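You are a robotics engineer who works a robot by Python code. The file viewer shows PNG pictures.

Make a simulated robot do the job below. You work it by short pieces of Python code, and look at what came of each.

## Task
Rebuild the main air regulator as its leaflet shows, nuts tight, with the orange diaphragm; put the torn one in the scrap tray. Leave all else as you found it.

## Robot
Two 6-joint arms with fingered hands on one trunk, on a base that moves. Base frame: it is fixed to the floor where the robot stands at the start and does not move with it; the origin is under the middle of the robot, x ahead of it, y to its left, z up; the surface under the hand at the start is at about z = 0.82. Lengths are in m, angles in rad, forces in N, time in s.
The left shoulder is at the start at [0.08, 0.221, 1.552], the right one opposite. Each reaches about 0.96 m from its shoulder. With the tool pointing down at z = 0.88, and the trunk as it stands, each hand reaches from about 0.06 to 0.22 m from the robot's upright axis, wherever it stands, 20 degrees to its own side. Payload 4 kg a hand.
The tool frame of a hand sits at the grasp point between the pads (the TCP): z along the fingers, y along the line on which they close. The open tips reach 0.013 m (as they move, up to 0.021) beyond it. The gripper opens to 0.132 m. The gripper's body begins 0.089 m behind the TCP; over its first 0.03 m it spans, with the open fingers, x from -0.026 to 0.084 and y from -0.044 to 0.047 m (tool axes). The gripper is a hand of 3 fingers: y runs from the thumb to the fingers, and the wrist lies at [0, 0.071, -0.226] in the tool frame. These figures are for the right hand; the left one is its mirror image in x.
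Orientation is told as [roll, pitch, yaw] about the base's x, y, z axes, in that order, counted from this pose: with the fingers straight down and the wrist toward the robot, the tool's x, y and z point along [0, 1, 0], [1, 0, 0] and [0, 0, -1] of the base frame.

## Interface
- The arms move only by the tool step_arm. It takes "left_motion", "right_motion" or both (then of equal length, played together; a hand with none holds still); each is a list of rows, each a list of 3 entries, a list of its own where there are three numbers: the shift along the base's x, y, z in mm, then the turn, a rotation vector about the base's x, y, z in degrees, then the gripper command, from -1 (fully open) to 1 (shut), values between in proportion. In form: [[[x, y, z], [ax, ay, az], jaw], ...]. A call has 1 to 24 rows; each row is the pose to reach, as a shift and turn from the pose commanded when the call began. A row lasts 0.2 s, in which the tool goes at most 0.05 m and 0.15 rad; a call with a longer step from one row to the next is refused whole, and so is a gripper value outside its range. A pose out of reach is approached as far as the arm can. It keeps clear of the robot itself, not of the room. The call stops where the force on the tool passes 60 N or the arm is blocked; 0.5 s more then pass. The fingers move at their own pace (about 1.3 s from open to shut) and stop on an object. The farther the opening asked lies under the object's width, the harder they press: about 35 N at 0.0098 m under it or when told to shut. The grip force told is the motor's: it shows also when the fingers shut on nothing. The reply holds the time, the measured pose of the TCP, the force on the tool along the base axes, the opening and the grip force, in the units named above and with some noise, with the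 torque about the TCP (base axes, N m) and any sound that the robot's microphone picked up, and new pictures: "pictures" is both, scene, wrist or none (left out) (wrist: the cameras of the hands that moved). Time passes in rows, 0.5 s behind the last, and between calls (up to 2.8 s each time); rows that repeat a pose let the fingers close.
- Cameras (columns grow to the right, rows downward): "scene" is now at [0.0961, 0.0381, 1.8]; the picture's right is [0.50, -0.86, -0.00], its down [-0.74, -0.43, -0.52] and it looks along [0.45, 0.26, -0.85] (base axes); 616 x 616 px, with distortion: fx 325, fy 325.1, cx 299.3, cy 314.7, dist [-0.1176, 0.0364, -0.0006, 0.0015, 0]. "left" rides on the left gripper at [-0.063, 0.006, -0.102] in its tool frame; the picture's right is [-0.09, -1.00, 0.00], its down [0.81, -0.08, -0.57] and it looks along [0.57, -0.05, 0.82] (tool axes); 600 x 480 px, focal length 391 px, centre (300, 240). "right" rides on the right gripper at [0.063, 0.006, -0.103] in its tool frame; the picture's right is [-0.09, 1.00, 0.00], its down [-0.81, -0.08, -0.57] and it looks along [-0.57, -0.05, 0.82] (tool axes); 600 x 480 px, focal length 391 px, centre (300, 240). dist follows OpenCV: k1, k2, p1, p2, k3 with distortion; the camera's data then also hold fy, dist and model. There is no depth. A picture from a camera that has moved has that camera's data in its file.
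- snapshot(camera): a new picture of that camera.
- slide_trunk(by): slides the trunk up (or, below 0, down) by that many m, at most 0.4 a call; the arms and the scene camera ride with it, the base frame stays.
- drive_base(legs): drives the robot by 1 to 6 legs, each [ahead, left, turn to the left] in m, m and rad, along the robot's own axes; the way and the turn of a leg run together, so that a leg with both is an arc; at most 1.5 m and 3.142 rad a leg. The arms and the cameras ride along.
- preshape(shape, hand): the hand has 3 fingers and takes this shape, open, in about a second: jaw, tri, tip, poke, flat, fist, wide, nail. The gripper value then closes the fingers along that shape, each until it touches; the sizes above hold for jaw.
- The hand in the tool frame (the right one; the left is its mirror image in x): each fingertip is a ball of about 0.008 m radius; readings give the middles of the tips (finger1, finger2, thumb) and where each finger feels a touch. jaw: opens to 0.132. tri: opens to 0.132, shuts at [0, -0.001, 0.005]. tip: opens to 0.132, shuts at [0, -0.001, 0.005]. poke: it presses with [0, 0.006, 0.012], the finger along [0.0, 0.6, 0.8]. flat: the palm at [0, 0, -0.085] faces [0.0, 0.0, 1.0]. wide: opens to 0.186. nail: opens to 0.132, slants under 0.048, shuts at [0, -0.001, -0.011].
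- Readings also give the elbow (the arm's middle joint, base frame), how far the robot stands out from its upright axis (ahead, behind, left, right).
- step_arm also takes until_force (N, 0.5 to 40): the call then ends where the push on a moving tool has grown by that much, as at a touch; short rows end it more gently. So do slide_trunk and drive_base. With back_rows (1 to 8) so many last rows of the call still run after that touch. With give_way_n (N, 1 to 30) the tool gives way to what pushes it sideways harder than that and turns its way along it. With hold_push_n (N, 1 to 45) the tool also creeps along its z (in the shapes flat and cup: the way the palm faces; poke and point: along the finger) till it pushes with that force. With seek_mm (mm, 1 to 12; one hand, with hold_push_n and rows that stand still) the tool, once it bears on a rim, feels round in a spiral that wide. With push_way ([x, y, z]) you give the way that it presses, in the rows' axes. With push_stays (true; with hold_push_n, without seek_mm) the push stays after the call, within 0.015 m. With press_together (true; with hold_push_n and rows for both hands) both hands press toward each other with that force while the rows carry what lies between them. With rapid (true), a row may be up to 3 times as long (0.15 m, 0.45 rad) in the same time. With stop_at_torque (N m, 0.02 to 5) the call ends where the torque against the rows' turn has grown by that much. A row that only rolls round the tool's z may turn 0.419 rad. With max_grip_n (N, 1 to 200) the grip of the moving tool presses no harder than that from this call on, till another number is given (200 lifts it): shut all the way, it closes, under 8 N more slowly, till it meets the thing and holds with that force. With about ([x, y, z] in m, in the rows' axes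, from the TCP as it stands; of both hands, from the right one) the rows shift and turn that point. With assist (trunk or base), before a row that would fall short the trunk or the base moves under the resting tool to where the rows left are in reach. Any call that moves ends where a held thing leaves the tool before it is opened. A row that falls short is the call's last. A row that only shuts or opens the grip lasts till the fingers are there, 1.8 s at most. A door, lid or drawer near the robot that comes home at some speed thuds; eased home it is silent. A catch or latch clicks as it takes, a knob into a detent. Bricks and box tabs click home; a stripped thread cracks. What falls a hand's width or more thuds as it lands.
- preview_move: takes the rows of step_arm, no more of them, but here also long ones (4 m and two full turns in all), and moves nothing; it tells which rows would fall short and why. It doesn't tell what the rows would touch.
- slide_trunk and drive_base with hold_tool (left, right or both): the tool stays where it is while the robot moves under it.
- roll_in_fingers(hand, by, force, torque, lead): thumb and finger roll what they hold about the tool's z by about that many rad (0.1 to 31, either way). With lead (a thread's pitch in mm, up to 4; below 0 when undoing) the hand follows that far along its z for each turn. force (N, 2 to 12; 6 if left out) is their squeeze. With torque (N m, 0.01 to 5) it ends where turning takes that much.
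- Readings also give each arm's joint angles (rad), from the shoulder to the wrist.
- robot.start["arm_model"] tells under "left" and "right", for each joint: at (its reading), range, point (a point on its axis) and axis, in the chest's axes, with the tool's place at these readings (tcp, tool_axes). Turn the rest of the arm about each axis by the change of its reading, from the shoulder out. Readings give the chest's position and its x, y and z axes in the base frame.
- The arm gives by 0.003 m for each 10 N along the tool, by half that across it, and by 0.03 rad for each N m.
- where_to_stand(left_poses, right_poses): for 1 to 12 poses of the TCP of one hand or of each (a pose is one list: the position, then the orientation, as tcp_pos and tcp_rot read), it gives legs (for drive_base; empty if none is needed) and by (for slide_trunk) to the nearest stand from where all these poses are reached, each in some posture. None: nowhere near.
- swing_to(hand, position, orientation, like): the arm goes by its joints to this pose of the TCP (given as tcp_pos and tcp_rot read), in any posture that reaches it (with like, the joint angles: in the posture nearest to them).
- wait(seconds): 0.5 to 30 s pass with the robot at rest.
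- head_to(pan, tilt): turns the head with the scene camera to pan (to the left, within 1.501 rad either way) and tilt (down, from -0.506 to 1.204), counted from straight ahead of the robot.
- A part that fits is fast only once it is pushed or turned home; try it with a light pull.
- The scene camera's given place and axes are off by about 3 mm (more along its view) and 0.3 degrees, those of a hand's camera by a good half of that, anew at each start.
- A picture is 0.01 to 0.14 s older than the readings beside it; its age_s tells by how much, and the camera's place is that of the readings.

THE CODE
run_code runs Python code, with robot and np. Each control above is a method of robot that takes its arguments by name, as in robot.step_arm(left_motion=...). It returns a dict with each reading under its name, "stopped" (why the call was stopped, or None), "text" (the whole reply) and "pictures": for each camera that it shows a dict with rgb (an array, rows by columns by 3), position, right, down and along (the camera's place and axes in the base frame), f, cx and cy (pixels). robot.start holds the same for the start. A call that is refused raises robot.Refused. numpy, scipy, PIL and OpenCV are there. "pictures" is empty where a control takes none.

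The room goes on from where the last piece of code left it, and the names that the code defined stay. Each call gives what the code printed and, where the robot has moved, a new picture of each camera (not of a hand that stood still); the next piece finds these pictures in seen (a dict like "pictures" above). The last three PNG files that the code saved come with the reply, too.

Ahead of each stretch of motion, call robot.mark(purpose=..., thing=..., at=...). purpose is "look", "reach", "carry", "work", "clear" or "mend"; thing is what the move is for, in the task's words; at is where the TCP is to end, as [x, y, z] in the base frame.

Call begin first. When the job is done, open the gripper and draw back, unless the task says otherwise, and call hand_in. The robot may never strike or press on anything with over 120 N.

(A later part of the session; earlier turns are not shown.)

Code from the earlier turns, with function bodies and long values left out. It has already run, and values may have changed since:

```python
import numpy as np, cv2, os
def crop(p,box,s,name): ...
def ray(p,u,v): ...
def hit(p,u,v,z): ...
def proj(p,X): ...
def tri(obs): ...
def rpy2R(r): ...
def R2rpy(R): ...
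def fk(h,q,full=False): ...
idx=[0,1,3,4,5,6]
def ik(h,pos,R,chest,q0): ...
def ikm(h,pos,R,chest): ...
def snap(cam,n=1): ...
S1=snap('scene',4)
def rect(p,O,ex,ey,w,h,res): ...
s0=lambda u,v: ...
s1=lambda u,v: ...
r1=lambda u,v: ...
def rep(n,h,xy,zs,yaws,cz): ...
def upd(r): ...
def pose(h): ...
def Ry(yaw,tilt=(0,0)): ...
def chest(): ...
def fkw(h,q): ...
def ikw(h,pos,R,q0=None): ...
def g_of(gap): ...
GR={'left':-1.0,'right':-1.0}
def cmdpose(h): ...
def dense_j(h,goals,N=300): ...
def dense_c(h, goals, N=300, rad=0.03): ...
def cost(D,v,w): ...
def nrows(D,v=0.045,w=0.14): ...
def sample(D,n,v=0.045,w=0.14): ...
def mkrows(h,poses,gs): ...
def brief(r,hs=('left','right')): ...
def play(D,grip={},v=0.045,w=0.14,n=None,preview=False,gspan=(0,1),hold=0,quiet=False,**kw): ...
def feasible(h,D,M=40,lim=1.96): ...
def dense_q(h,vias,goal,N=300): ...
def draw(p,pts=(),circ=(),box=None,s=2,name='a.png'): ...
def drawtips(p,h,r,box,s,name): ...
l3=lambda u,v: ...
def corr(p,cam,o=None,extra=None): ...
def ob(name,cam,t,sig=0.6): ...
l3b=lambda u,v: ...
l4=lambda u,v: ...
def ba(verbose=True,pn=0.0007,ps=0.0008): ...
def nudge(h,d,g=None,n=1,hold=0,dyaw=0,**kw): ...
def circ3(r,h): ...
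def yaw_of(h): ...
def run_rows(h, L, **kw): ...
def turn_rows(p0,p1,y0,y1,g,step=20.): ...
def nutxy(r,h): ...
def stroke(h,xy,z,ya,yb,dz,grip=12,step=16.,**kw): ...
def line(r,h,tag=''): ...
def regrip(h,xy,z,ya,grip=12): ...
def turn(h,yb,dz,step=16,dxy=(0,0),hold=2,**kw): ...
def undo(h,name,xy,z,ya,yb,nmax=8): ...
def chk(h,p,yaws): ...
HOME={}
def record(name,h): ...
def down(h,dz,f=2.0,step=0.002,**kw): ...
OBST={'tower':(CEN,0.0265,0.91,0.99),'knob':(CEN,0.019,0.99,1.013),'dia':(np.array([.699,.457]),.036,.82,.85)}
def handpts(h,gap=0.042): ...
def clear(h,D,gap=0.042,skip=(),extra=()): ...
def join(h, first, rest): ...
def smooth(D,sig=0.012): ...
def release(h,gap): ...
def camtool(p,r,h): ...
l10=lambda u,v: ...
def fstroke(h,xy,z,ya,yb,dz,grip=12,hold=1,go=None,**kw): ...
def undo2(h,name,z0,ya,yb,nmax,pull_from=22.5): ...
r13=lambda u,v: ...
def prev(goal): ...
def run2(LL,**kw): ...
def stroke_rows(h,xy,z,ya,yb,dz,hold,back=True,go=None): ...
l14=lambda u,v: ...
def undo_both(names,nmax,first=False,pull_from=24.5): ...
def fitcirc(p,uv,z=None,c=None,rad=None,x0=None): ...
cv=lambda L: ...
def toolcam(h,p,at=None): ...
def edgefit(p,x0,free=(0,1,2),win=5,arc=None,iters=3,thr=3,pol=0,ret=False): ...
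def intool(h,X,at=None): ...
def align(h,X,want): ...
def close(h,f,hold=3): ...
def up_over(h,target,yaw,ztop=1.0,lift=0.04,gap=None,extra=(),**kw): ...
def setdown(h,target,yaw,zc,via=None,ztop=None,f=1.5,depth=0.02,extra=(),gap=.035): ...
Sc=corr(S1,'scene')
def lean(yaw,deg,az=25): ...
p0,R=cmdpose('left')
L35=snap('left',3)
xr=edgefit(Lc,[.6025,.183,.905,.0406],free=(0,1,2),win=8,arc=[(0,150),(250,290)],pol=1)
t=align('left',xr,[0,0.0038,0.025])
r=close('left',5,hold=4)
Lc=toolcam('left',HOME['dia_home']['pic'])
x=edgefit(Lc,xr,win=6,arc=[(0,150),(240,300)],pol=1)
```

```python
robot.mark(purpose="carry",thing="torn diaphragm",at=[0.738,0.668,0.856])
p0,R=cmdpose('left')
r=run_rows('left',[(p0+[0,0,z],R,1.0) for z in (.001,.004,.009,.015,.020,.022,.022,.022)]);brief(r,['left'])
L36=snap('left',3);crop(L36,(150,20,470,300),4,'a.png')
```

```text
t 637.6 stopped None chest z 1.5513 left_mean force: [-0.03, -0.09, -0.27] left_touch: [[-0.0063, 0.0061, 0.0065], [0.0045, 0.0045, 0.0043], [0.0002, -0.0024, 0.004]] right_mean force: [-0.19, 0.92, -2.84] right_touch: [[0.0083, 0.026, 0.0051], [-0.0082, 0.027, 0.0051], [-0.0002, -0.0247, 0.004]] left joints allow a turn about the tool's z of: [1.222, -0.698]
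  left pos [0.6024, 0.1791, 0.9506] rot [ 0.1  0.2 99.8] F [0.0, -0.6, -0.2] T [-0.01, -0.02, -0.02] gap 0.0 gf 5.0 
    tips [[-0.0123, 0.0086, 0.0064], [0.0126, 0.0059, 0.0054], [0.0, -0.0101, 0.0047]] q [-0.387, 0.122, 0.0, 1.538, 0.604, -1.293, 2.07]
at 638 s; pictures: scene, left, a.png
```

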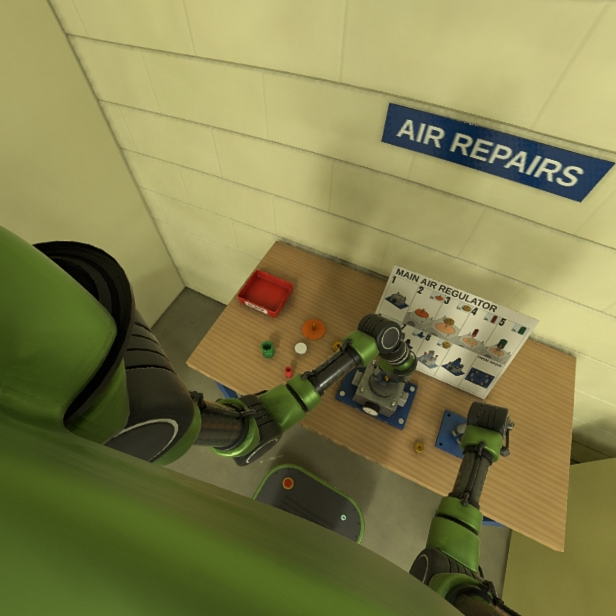

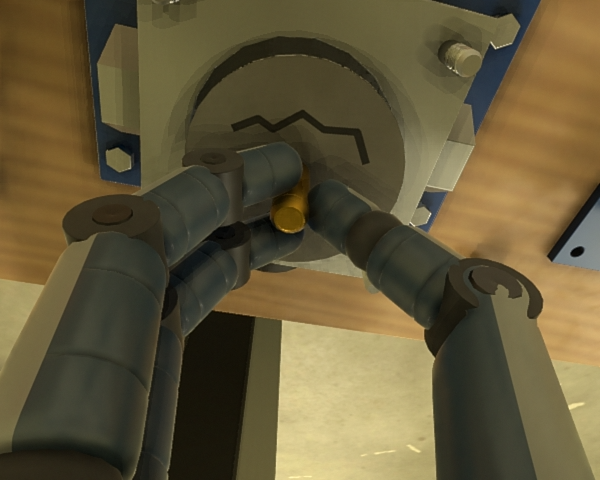

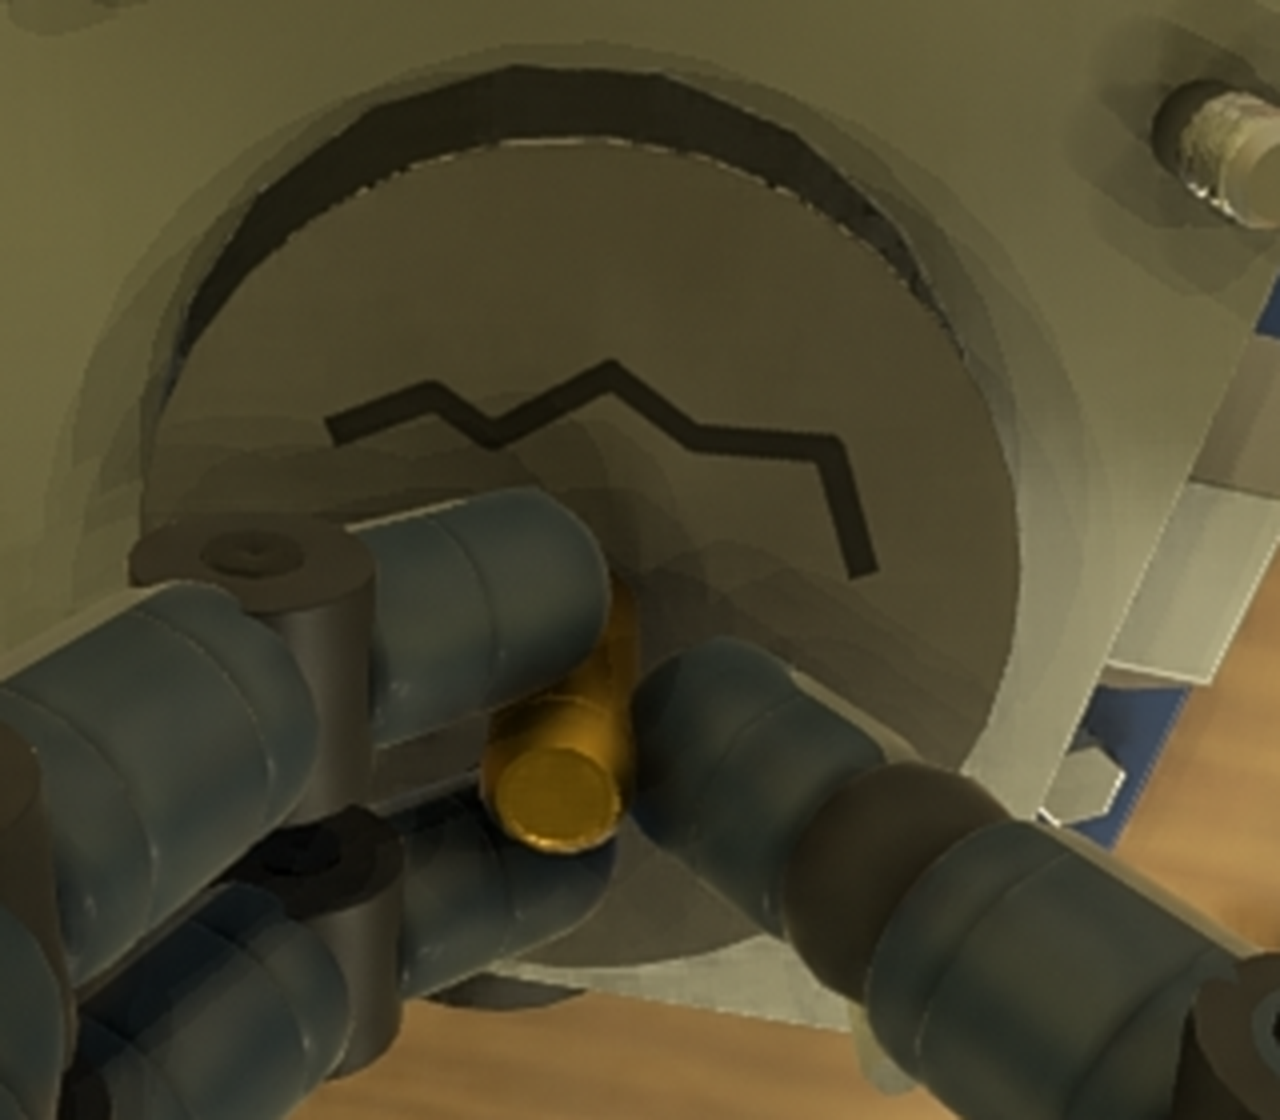

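```python
p0,R=cmdpose('left');OBST.pop('stack')
D=dense_c('left',[(p0+[0,0,0.028],Ry(100)),([0.625,0.32,0.985],Ry(115)),([0.72,0.60,0.95],lean(152,6)),([0.738,0.668,0.925],lean(160,8)),([0.738,0.668,0.895],lean(160,8))],rad=0.04)
ex_=[(0.036*np.cos(a),0.003+0.036*np.sin(a),.027,.004) for a in np.linspace(0,6.28,12,endpoint=False)]
clear('left',D,gap=0.0,extra=ex_)
r=play({'left':D},v=0.035)
L37=snap('left',2);S37=snap('scene',3);crop(S37,(215,235,335,350),8,'a.png')
```

```text
clearance {'body': (0.007, 0.0), 'nBL': (0.023, 0.11), 'nBR': (0.024, 0.0), 'nFR': (0.022, 0.01), 'nFL': (0.021, 0.0)}
t 642.1 stopped None chest z 1.552 left_touch: [[-0.0062, 0.0061, 0.0042], [0.0053, 0.0038, 0.0048], [-0.0002, -0.003, 0.0037]] right_touch: [[0.009, 0.0256, 0.005], [-0.0094, 0.0265, 0.0046], [-0.0004, -0.0247, 0.0039]] left joints allow a turn about the tool's z of: [0.873, -0.698]
  left pos [0.7378, 0.6677, 0.8966] rot [ -6.    5.4 159.9] F [0.4, -0.5, -0.9] T [0.0, 0.03, -0.01] gap 0.0 gf 4.8 
    tips [[-0.0123, 0.0086, 0.0064], [0.0126, 0.0059, 0.0054], [-0.0001, -0.0088, 0.0043]] q [0.534, 0.452, 0.0, 0.887, 0.733, -0.846, 1.862]
at 642 s; pictures: scene, left, a.png
```

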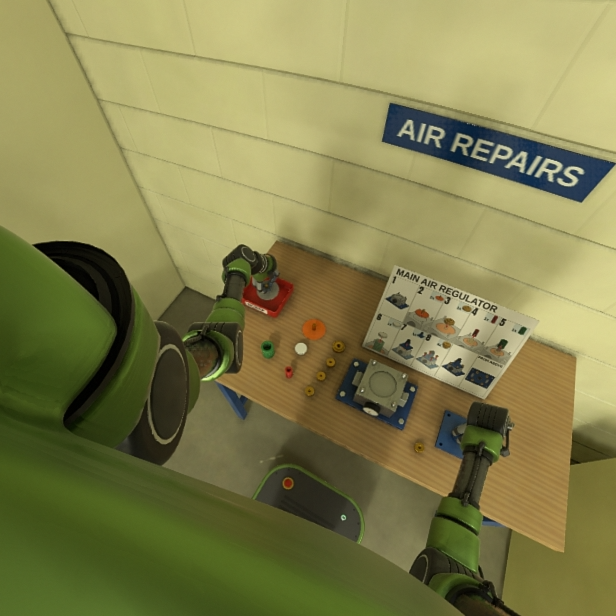

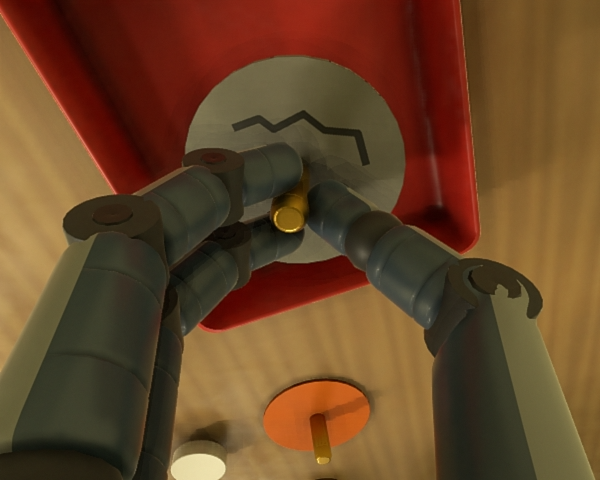

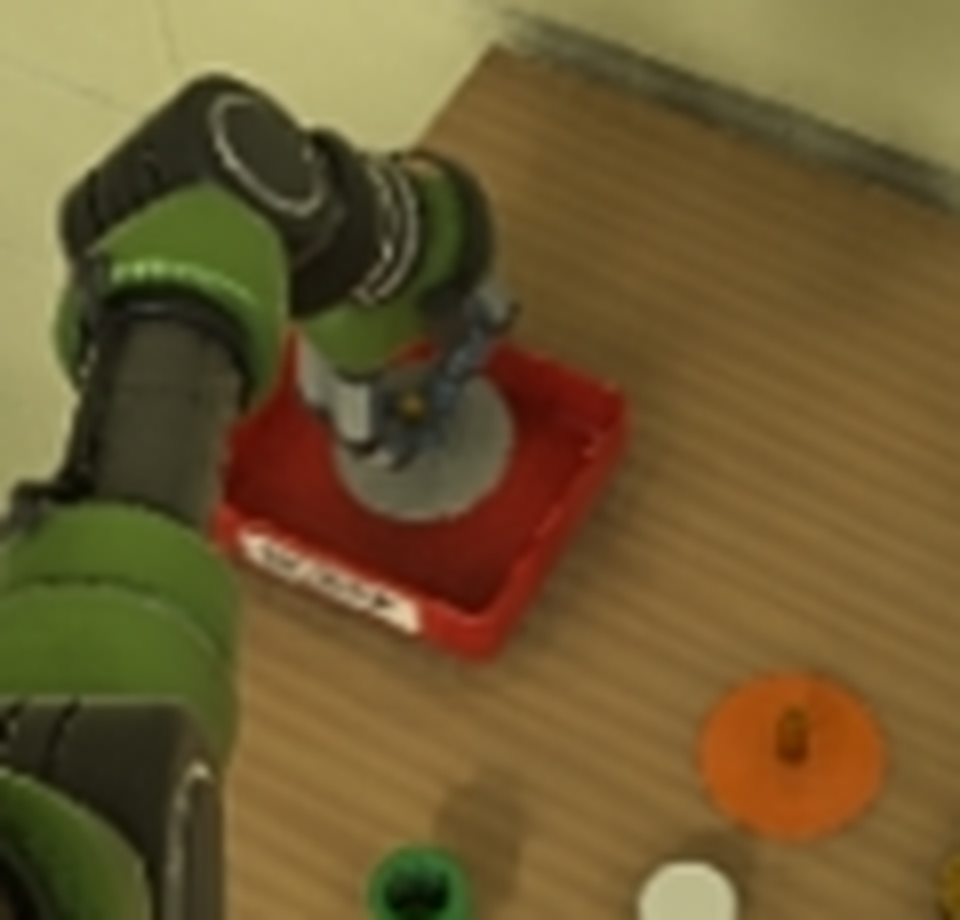

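```python
Lc=toolcam('left',L37);print('tray corners',hit(Lc,475,245,.855),hit(Lc,208,331,.855),'new disc',edgefit(Lc,[.702,.461,.824,.0395],free=(0,1,3),win=8,arc=[(160,380),(0,20)]))
r=down('left',-0.043,f=1.5,step=0.003)
L38=snap('left',2);crop(L38,(100,0,550,340),3,'a.png')
```

```text
fit [0.7048 0.468  0.824  0.0391] n 59 med res mm 0.18
tray corners [0.8114 0.6059 0.855 ] [0.6768 0.5997 0.855 ] new disc [0.7048 0.468  0.824  0.0391]
t 646.2 stopped None chest z 1.552 left_touch: [[-0.006, 0.0061, 0.0059], [0.0054, 0.0047, 0.0048], [-0.0002, -0.0031, 0.0036]] right_touch: [[0.0088, 0.0262, 0.005], [-0.0096, 0.0272, 0.0049], [-0.0002, -0.0246, 0.0041]] left joints allow a turn about the tool's z of: [0.175, -0.524]
  left pos [0.7375, 0.6689, 0.8544] rot [ -6.    5.3 159.9] F [0.1, 0.9, 0.1] T [0.0, 0.04, 0.04] gap 0.0 gf 4.1 
    tips [[-0.0123, 0.0079, 0.006], [0.012, 0.0057, 0.0052], [0.0006, -0.0094, 0.0042]] q [0.534, 0.553, 0.0, 0.576, 0.887, -0.702, 1.646]
at 646 s; pictures: scene, left, a.png
```

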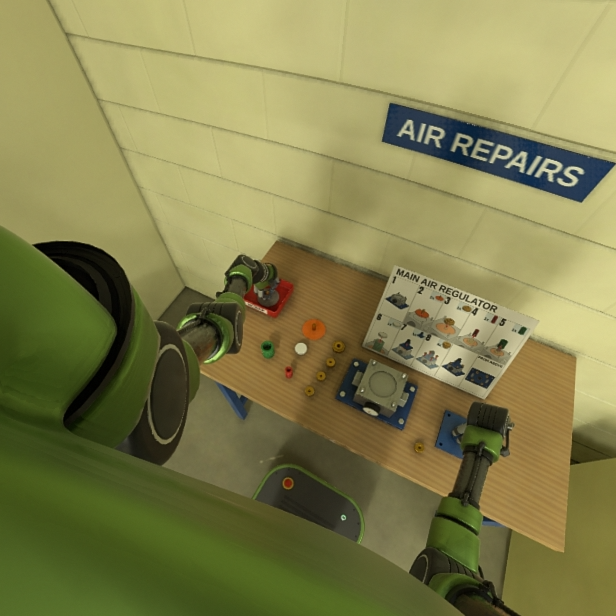

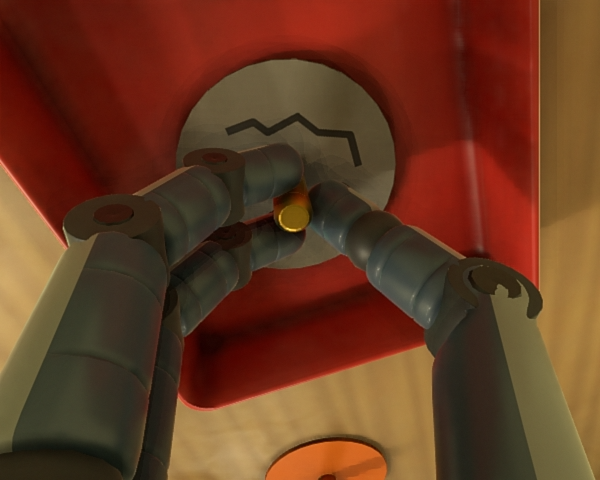

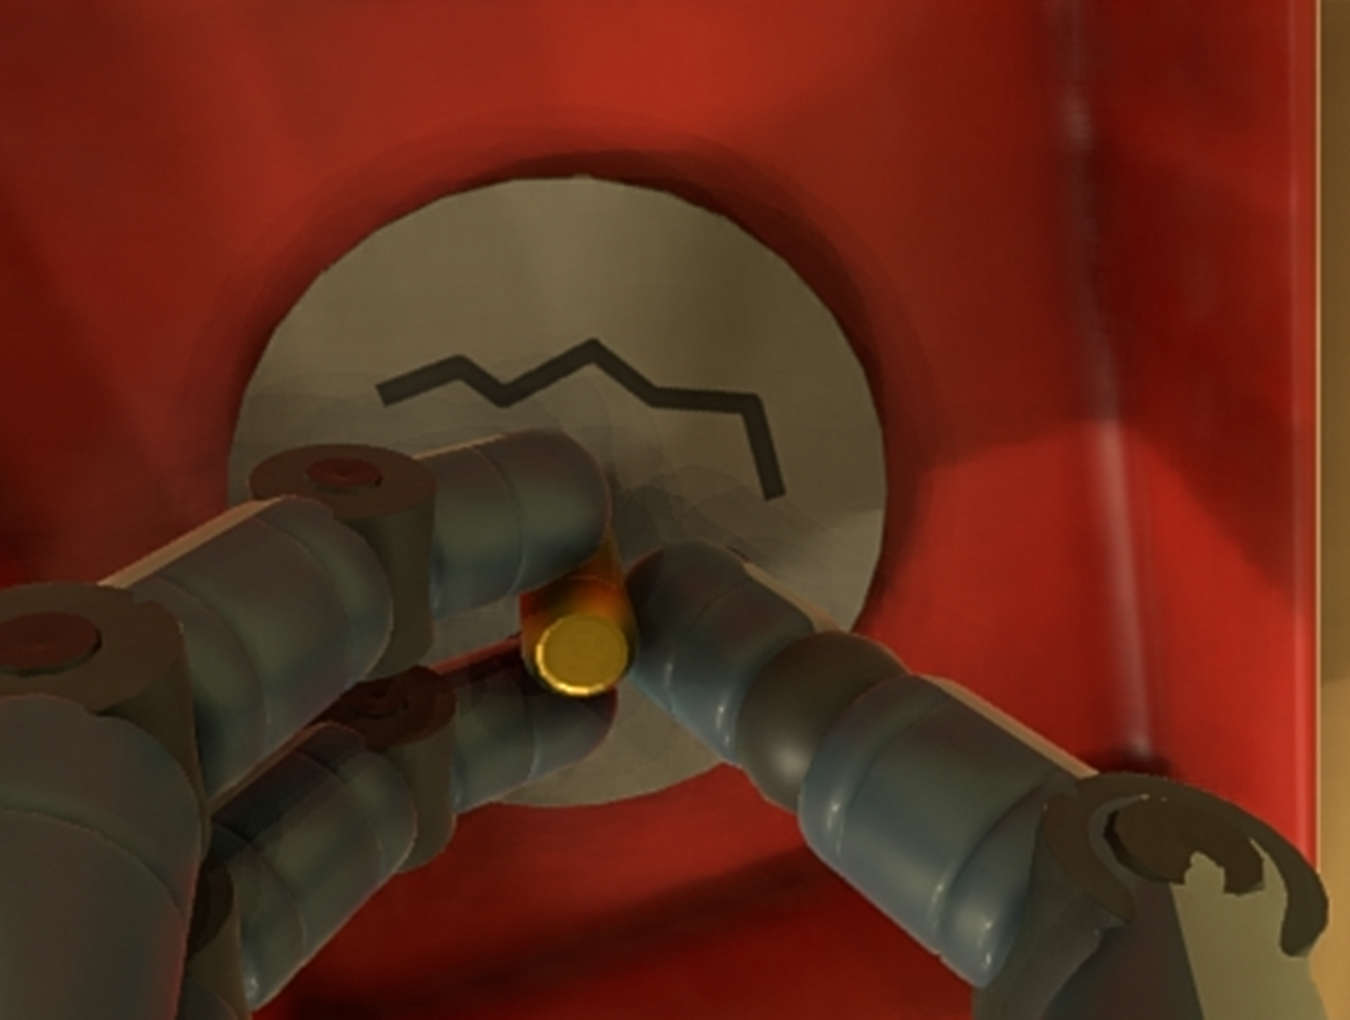

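```python
p0,R=cmdpose('left')
robot.mark(purpose="clear",thing="torn diaphragm",at=(p0+[0,0,0.05]).round(4).tolist())
r=release('left',0.028);L39=snap('left',2);crop(L39,(100,0,550,340),2.5,'b.png')
robot.mark(purpose="reach",thing="orange diaphragm",at=[0.704,0.463,0.849])
D=dense_c('left',[(p0+[-0.002,-0.001,0.055],R),([0.712,0.52,0.905],Ry(125)),([0.704,0.463,0.885],Ry(115))],rad=0.03);clear('left',D,gap=.028)
r=play({'left':D},v=0.035)
L40=snap('left',3);Lc=toolcam('left',L40)
xd=edgefit(Lc,[.704,.465,.824,.0393],free=(0,1,2),win=10,arc=[(0,150),(250,290),(330,360)]);print(intool('left',xd))
xd2=edgefit(Lc,[.704,.465,.824,.0393],free=(0,1,3),win=10,arc=[(0,150),(250,290),(330,360)])
draw(Lc,[],[(xd[:3],xd[3]),(xd[:3],.006),(xd[:3]+[0,0,.032],.0045)],box=(180,20,420,250),s=5)
```

```text
clearance {'table': (0.015, 0.0), 'stem': (0.021, 0.99)}
t 650.8 stopped None chest z 1.5512 right_touch: [[0.0086, 0.0256, 0.0046], [-0.0093, 0.0271, 0.0049], [-0.0002, -0.0257, 0.0035]] left joints allow a turn about the tool's z of: [1.222, -1.047]
  left pos [0.7031, 0.4618, 0.8841] rot [ -0.2   0.3 114.9] F [0.2, -0.1, 0.3] T [0.0, -0.01, -0.04] gap 0.0289 gf 0.1 
    tips [[-0.0125, 0.0219, 0.004], [0.0122, 0.0225, 0.0051], [0.0, -0.0229, 0.0043]] q [0.237, 0.344, 0.0, 1.042, 0.719, -1.297, 1.595]
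fit [0.7059 0.4643 0.8247 0.0393] n 53 med res mm 0.09
[-0.0022  0.0004  0.0603]
fit [0.7057 0.4641 0.824  0.0395] n 53 med res mm 0.09
at 651 s; pictures: scene, left, b.png, a.png
```

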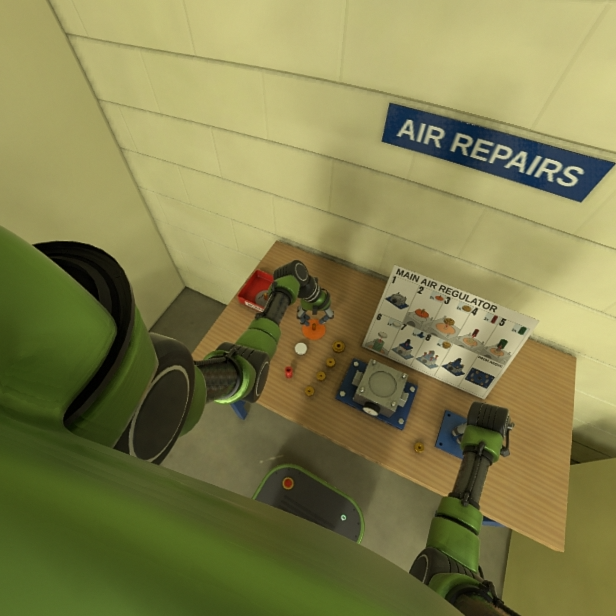

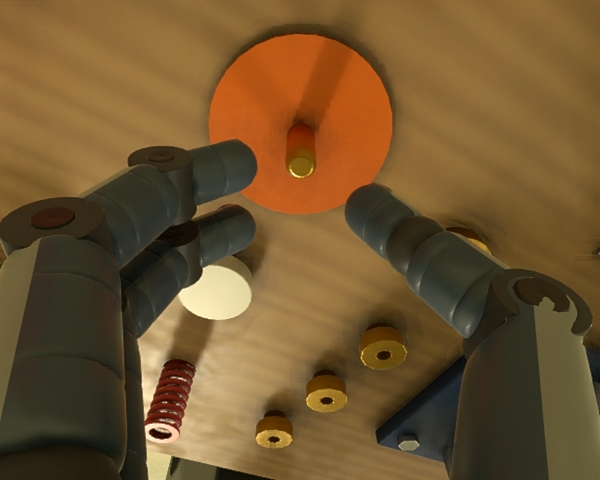

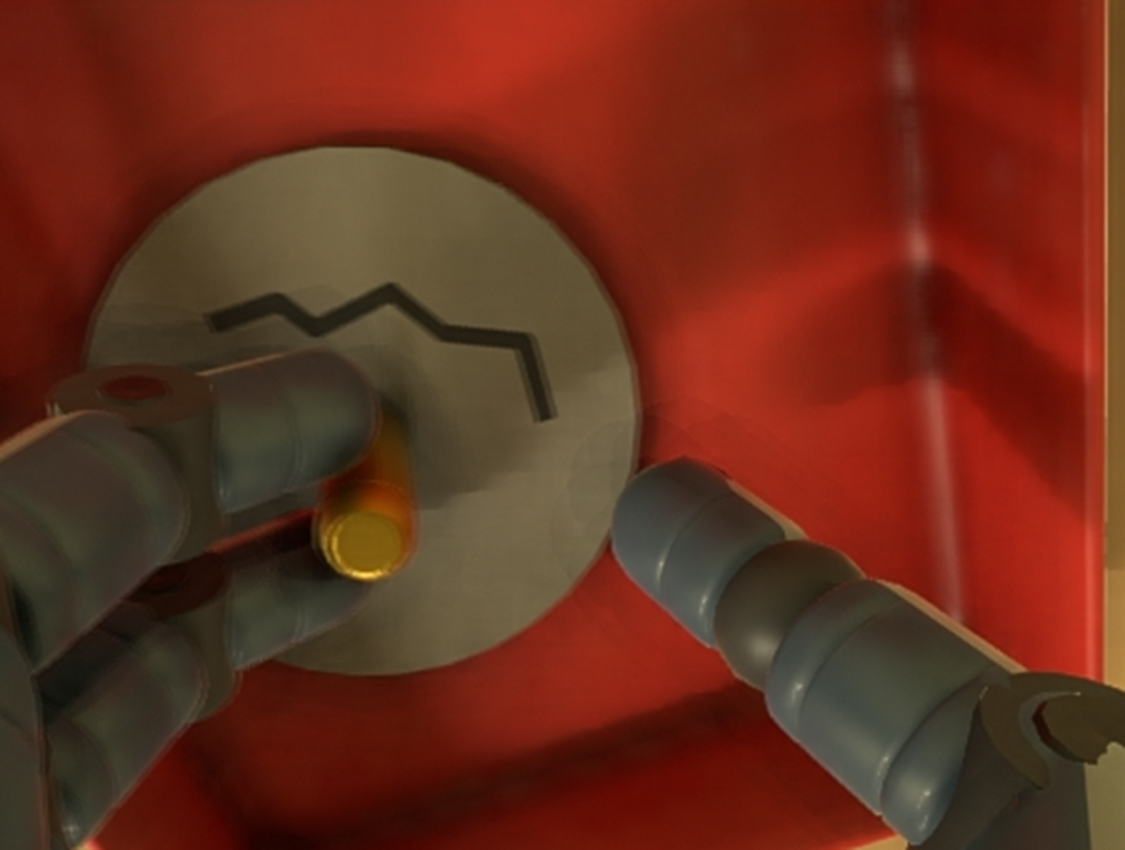

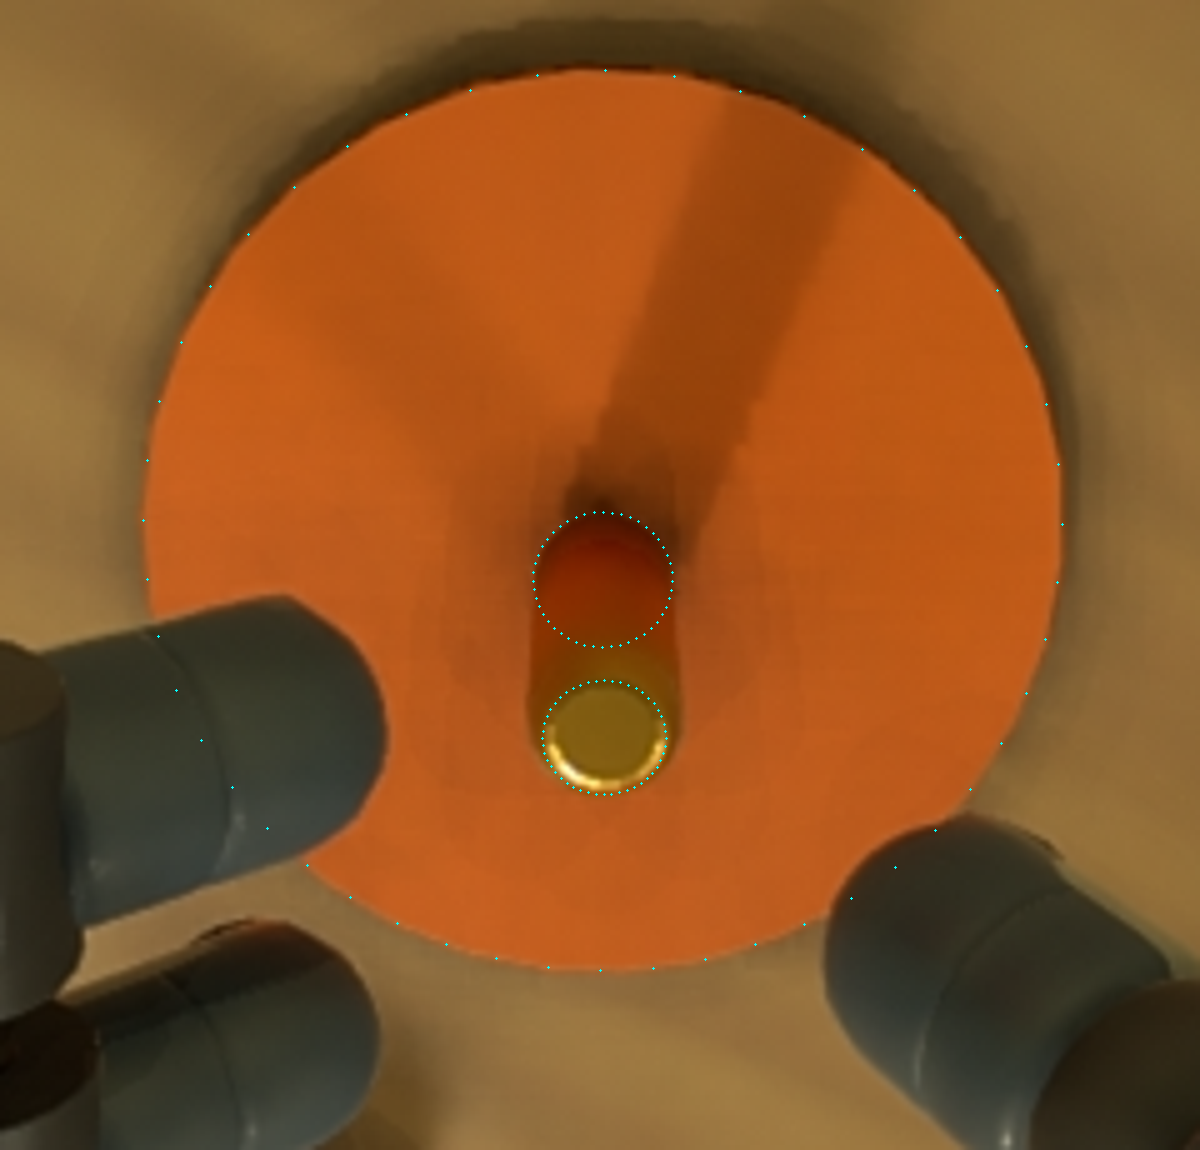

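```python
S41=snap('scene',4);crop(S41,(225,255,335,350),9,'b.png')
t=align('left',xd,[0.0055,0.0002,0.025]);print(t)
r=play({'left':dense_c('left',[(t+[0,0,0.018],Ry(115)),(t,Ry(115))],rad=.008)},v=0.012,grip={'left':g_of(0.02)},gspan=(0.4,1),quiet=True)
L41=snap('left',3);Lc=toolcam('left',L41);x=edgefit(Lc,xd,win=8,arc=[(0,150),(250,290)]);print(intool('left',x))
draw(Lc,[],[(x[:3],x[3]),(x[:3]+[0,0,.032],.0045)],box=(150,40,470,320),s=4)
```

```text
[0.7109 0.4664 0.8497]
fit [0.7056 0.4644 0.822  0.0393] n 44 med res mm 0.07
[0.0057 0.0004 0.0277]
at 652 s; pictures: scene, left, b.png, a.png
```

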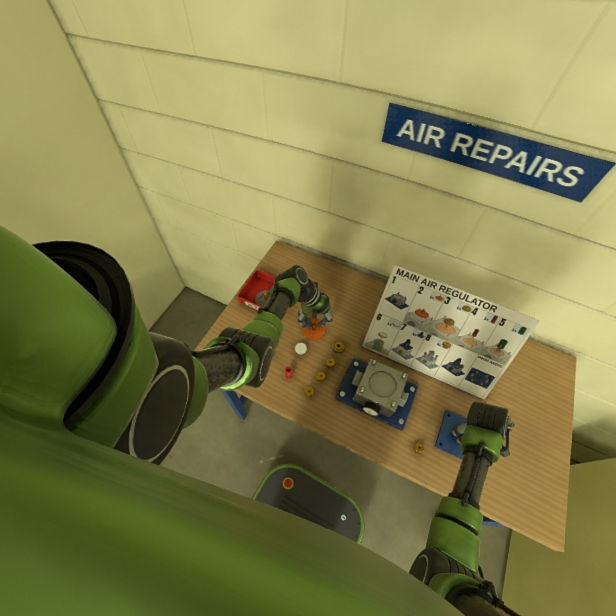

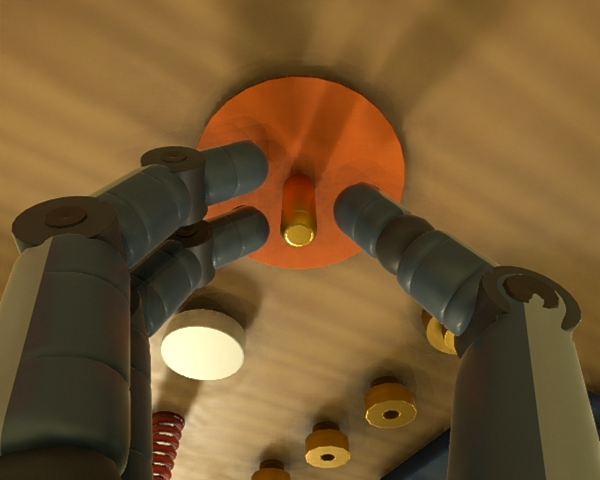

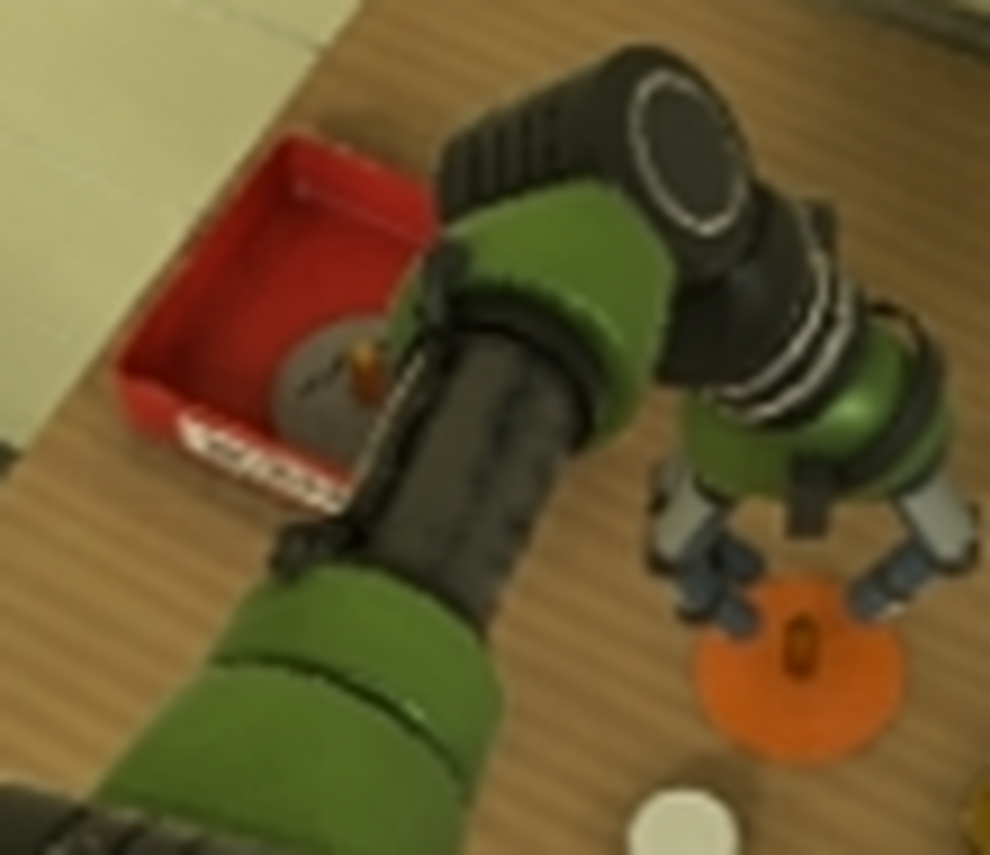

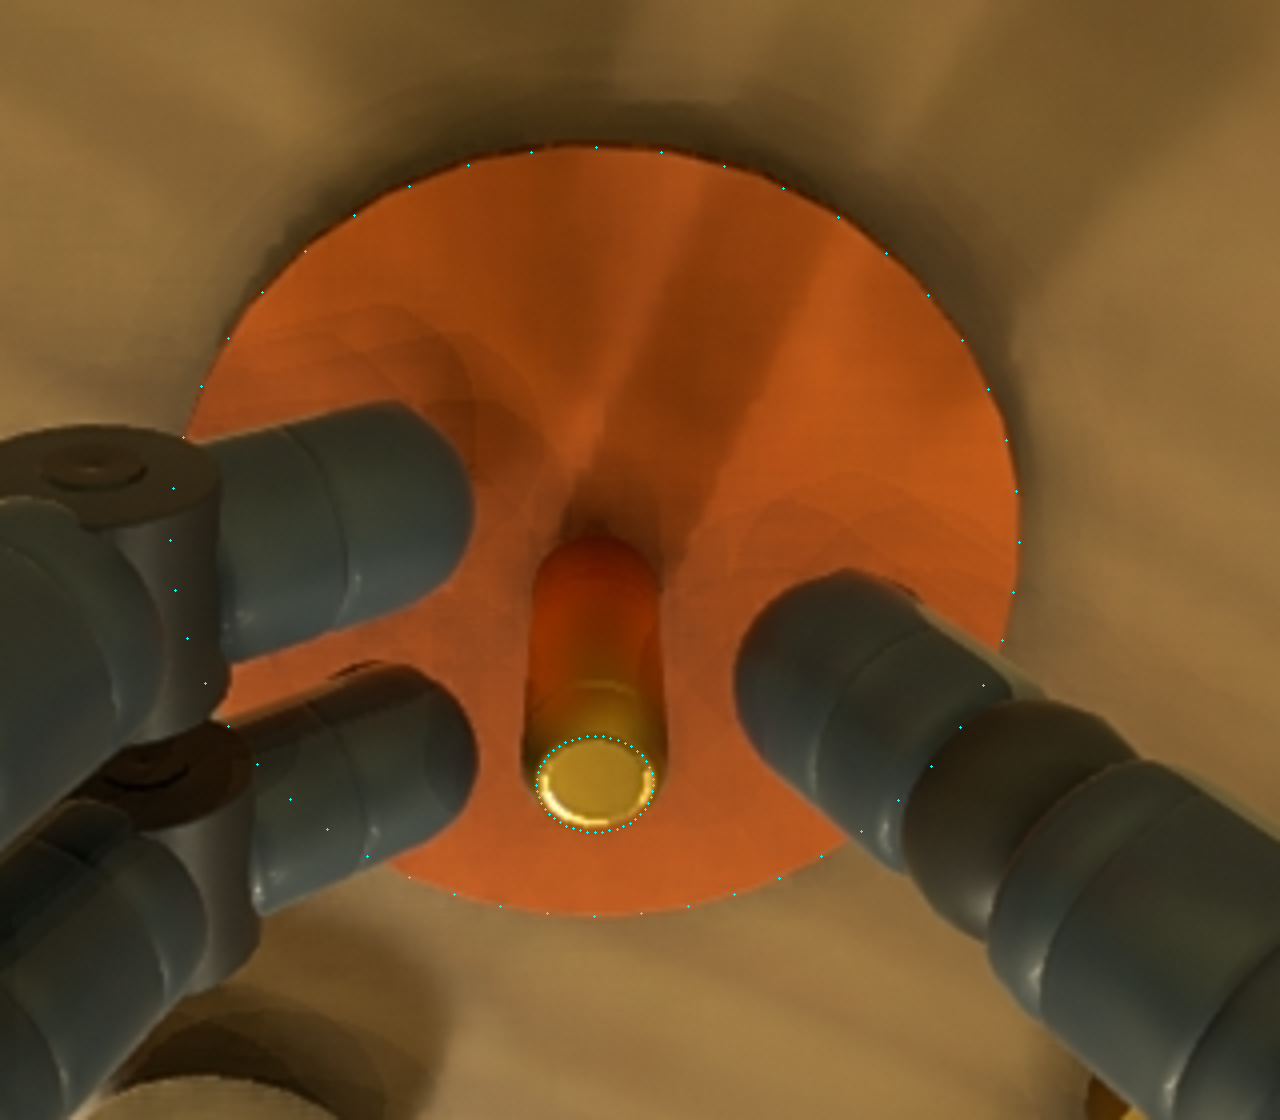

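```python
p0,R=cmdpose('left');t=p0+R@np.array([0.0003,0,0.0035])
r=run_rows('left',[(t,R,GR['left'])]*2+[(t,R,1.0)]*4,max_grip_n=5);brief(r,['left'])
L42=snap('left',3);Lc=toolcam('left',L42);x=edgefit(Lc,x,win=8,arc=[(0,150),(250,290)]);print(intool('left',x))
draw(Lc,[],[(x[:3],x[3]),(x[:3]+[0,0,.032],.0045)],box=(150,40,470,320),s=4)
```

```text
t 654.5 stopped None chest z 1.5512 left_mean force: [0.07, 0.13, -0.01] left_touch: [None, [0.0079, 0.0063, 0.0064], [0.0042, -0.0048, 0.0036]] right_mean force: [0.14, -0.15, -4.12] right_touch: [[0.009, 0.0257, 0.0056], [-0.0093, 0.0266, 0.0049], [0.0005, -0.0252, 0.0038]] left joints allow a turn about the tool's z of: [0.524, -1.047]
  left pos [0.7096, 0.4662, 0.8482] rot [ -0.1   0.1 115. ] F [0.5, 0.7, 0.2] T [-0.01, 0.01, 0.02] gap 0.0042 gf 4.7 
    tips [[-0.0118, 0.0059, 0.0037], [0.0125, 0.012, 0.0063], [0.0003, -0.0108, 0.0037]] q [0.239, 0.431, 0.0, 0.792, 0.752, -1.18, 1.482]
fit [0.705  0.4646 0.8218 0.0393] n 44 med res mm 0.07
[0.0059 0.0009 0.0244]
at 655 s; pictures: scene, left, a.png
```

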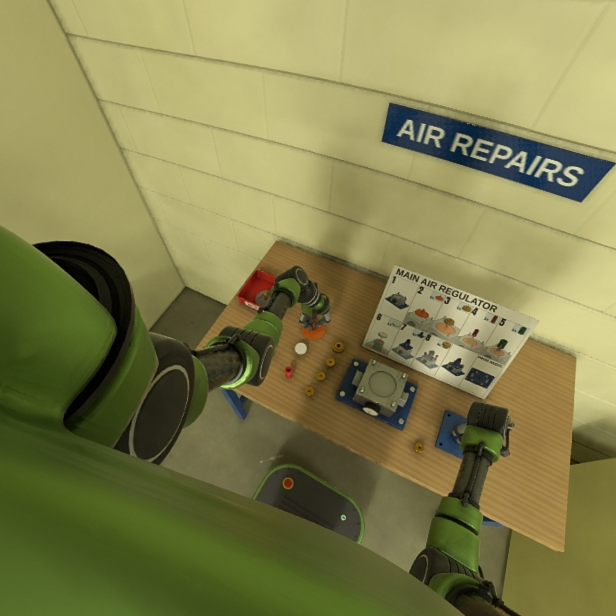

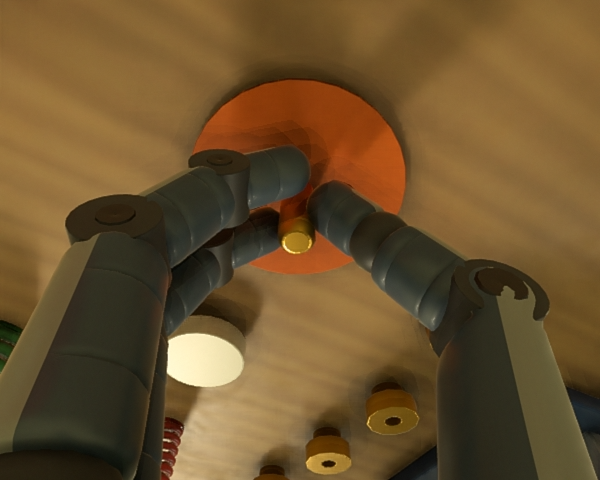

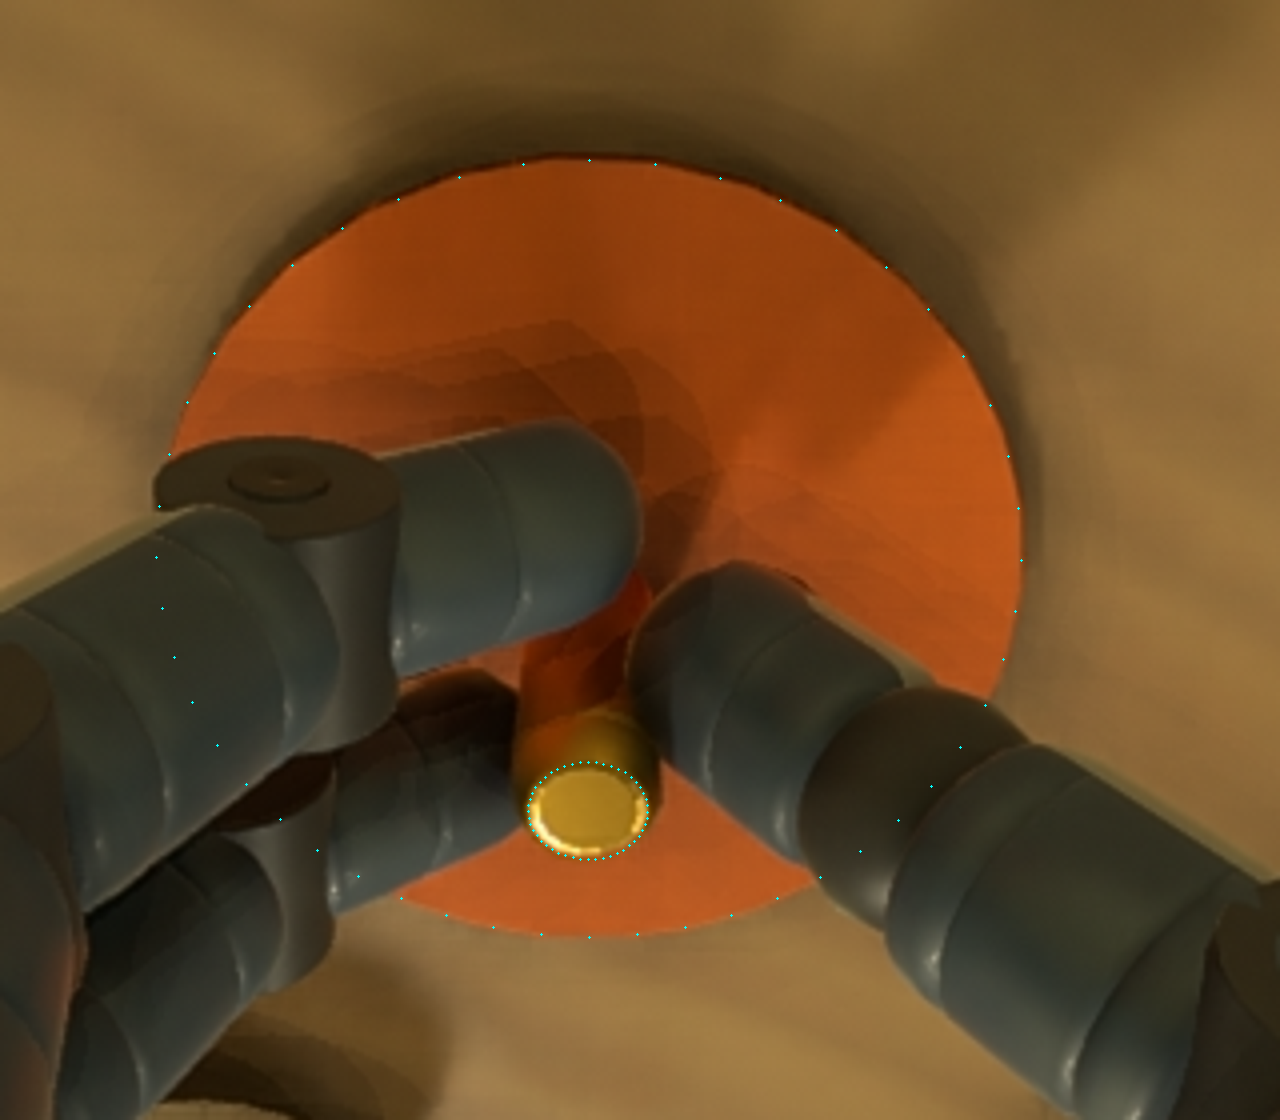

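```python
robot.mark(purpose="carry",thing="orange diaphragm",at=[0.608,0.183,0.929])
p0,R=cmdpose('left')
r=run_rows('left',[(p0+[0,0,z],R,1.0) for z in (.001,.004,.010,.018,.026,.030)]);brief(r,['left'])
def stemtop(Lc,x,dz=0.032):
    return edgefit(Lc,np.r_[x[:3]+[0,0,dz],.0045],free=(0,1),win=5,iters=3,arc=[(160,360),(0,20)])
L43=snap('left',3);Lc=toolcam('left',L43);x=edgefit(Lc,x+[0,0,.03,0],win=10,arc=[(0,150),(255,290)]);print(intool('left',x))
xt=stemtop(Lc,x);print(intool('left',xt))
draw(Lc,[],[(x[:3],x[3]),(x[:3]+[0,0,.032],.0045)],box=(150,40,470,320),s=4)
```

```text
t 656.2 stopped None chest z 1.5512 left_touch: [None, [0.0078, 0.0074, 0.0062], [0.004, -0.0042, 0.0039]] right_touch: [[0.0091, 0.0256, 0.0047], [-0.0092, 0.0274, 0.0059], [0.0002, -0.0249, 0.0045]] left joints allow a turn about the tool's z of: [0.873, -1.047]
  left pos [0.7104, 0.4649, 0.8771] rot [ -0.2   0.1 115. ] F [0.6, 0.3, -1.4] T [0.0, 0.01, 0.02] gap 0.003 gf 5.5 
    tips [[-0.0117, 0.0048, 0.0034], [0.0125, 0.012, 0.0063], [0.0004, -0.0095, 0.0039]] q [0.237, 0.382, 0.0, 0.963, 0.723, -1.269, 1.569]
fit [0.7062 0.464  0.8507 0.0393] n 43 med res mm 0.16
[ 0.005  -0.0002  0.0255]
fit [0.7043 0.4652 0.8827 0.0045] n 47 med res mm 0.08
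[ 0.0063  0.0017 -0.0065]
at 656 s; pictures: scene, left, a.png
```

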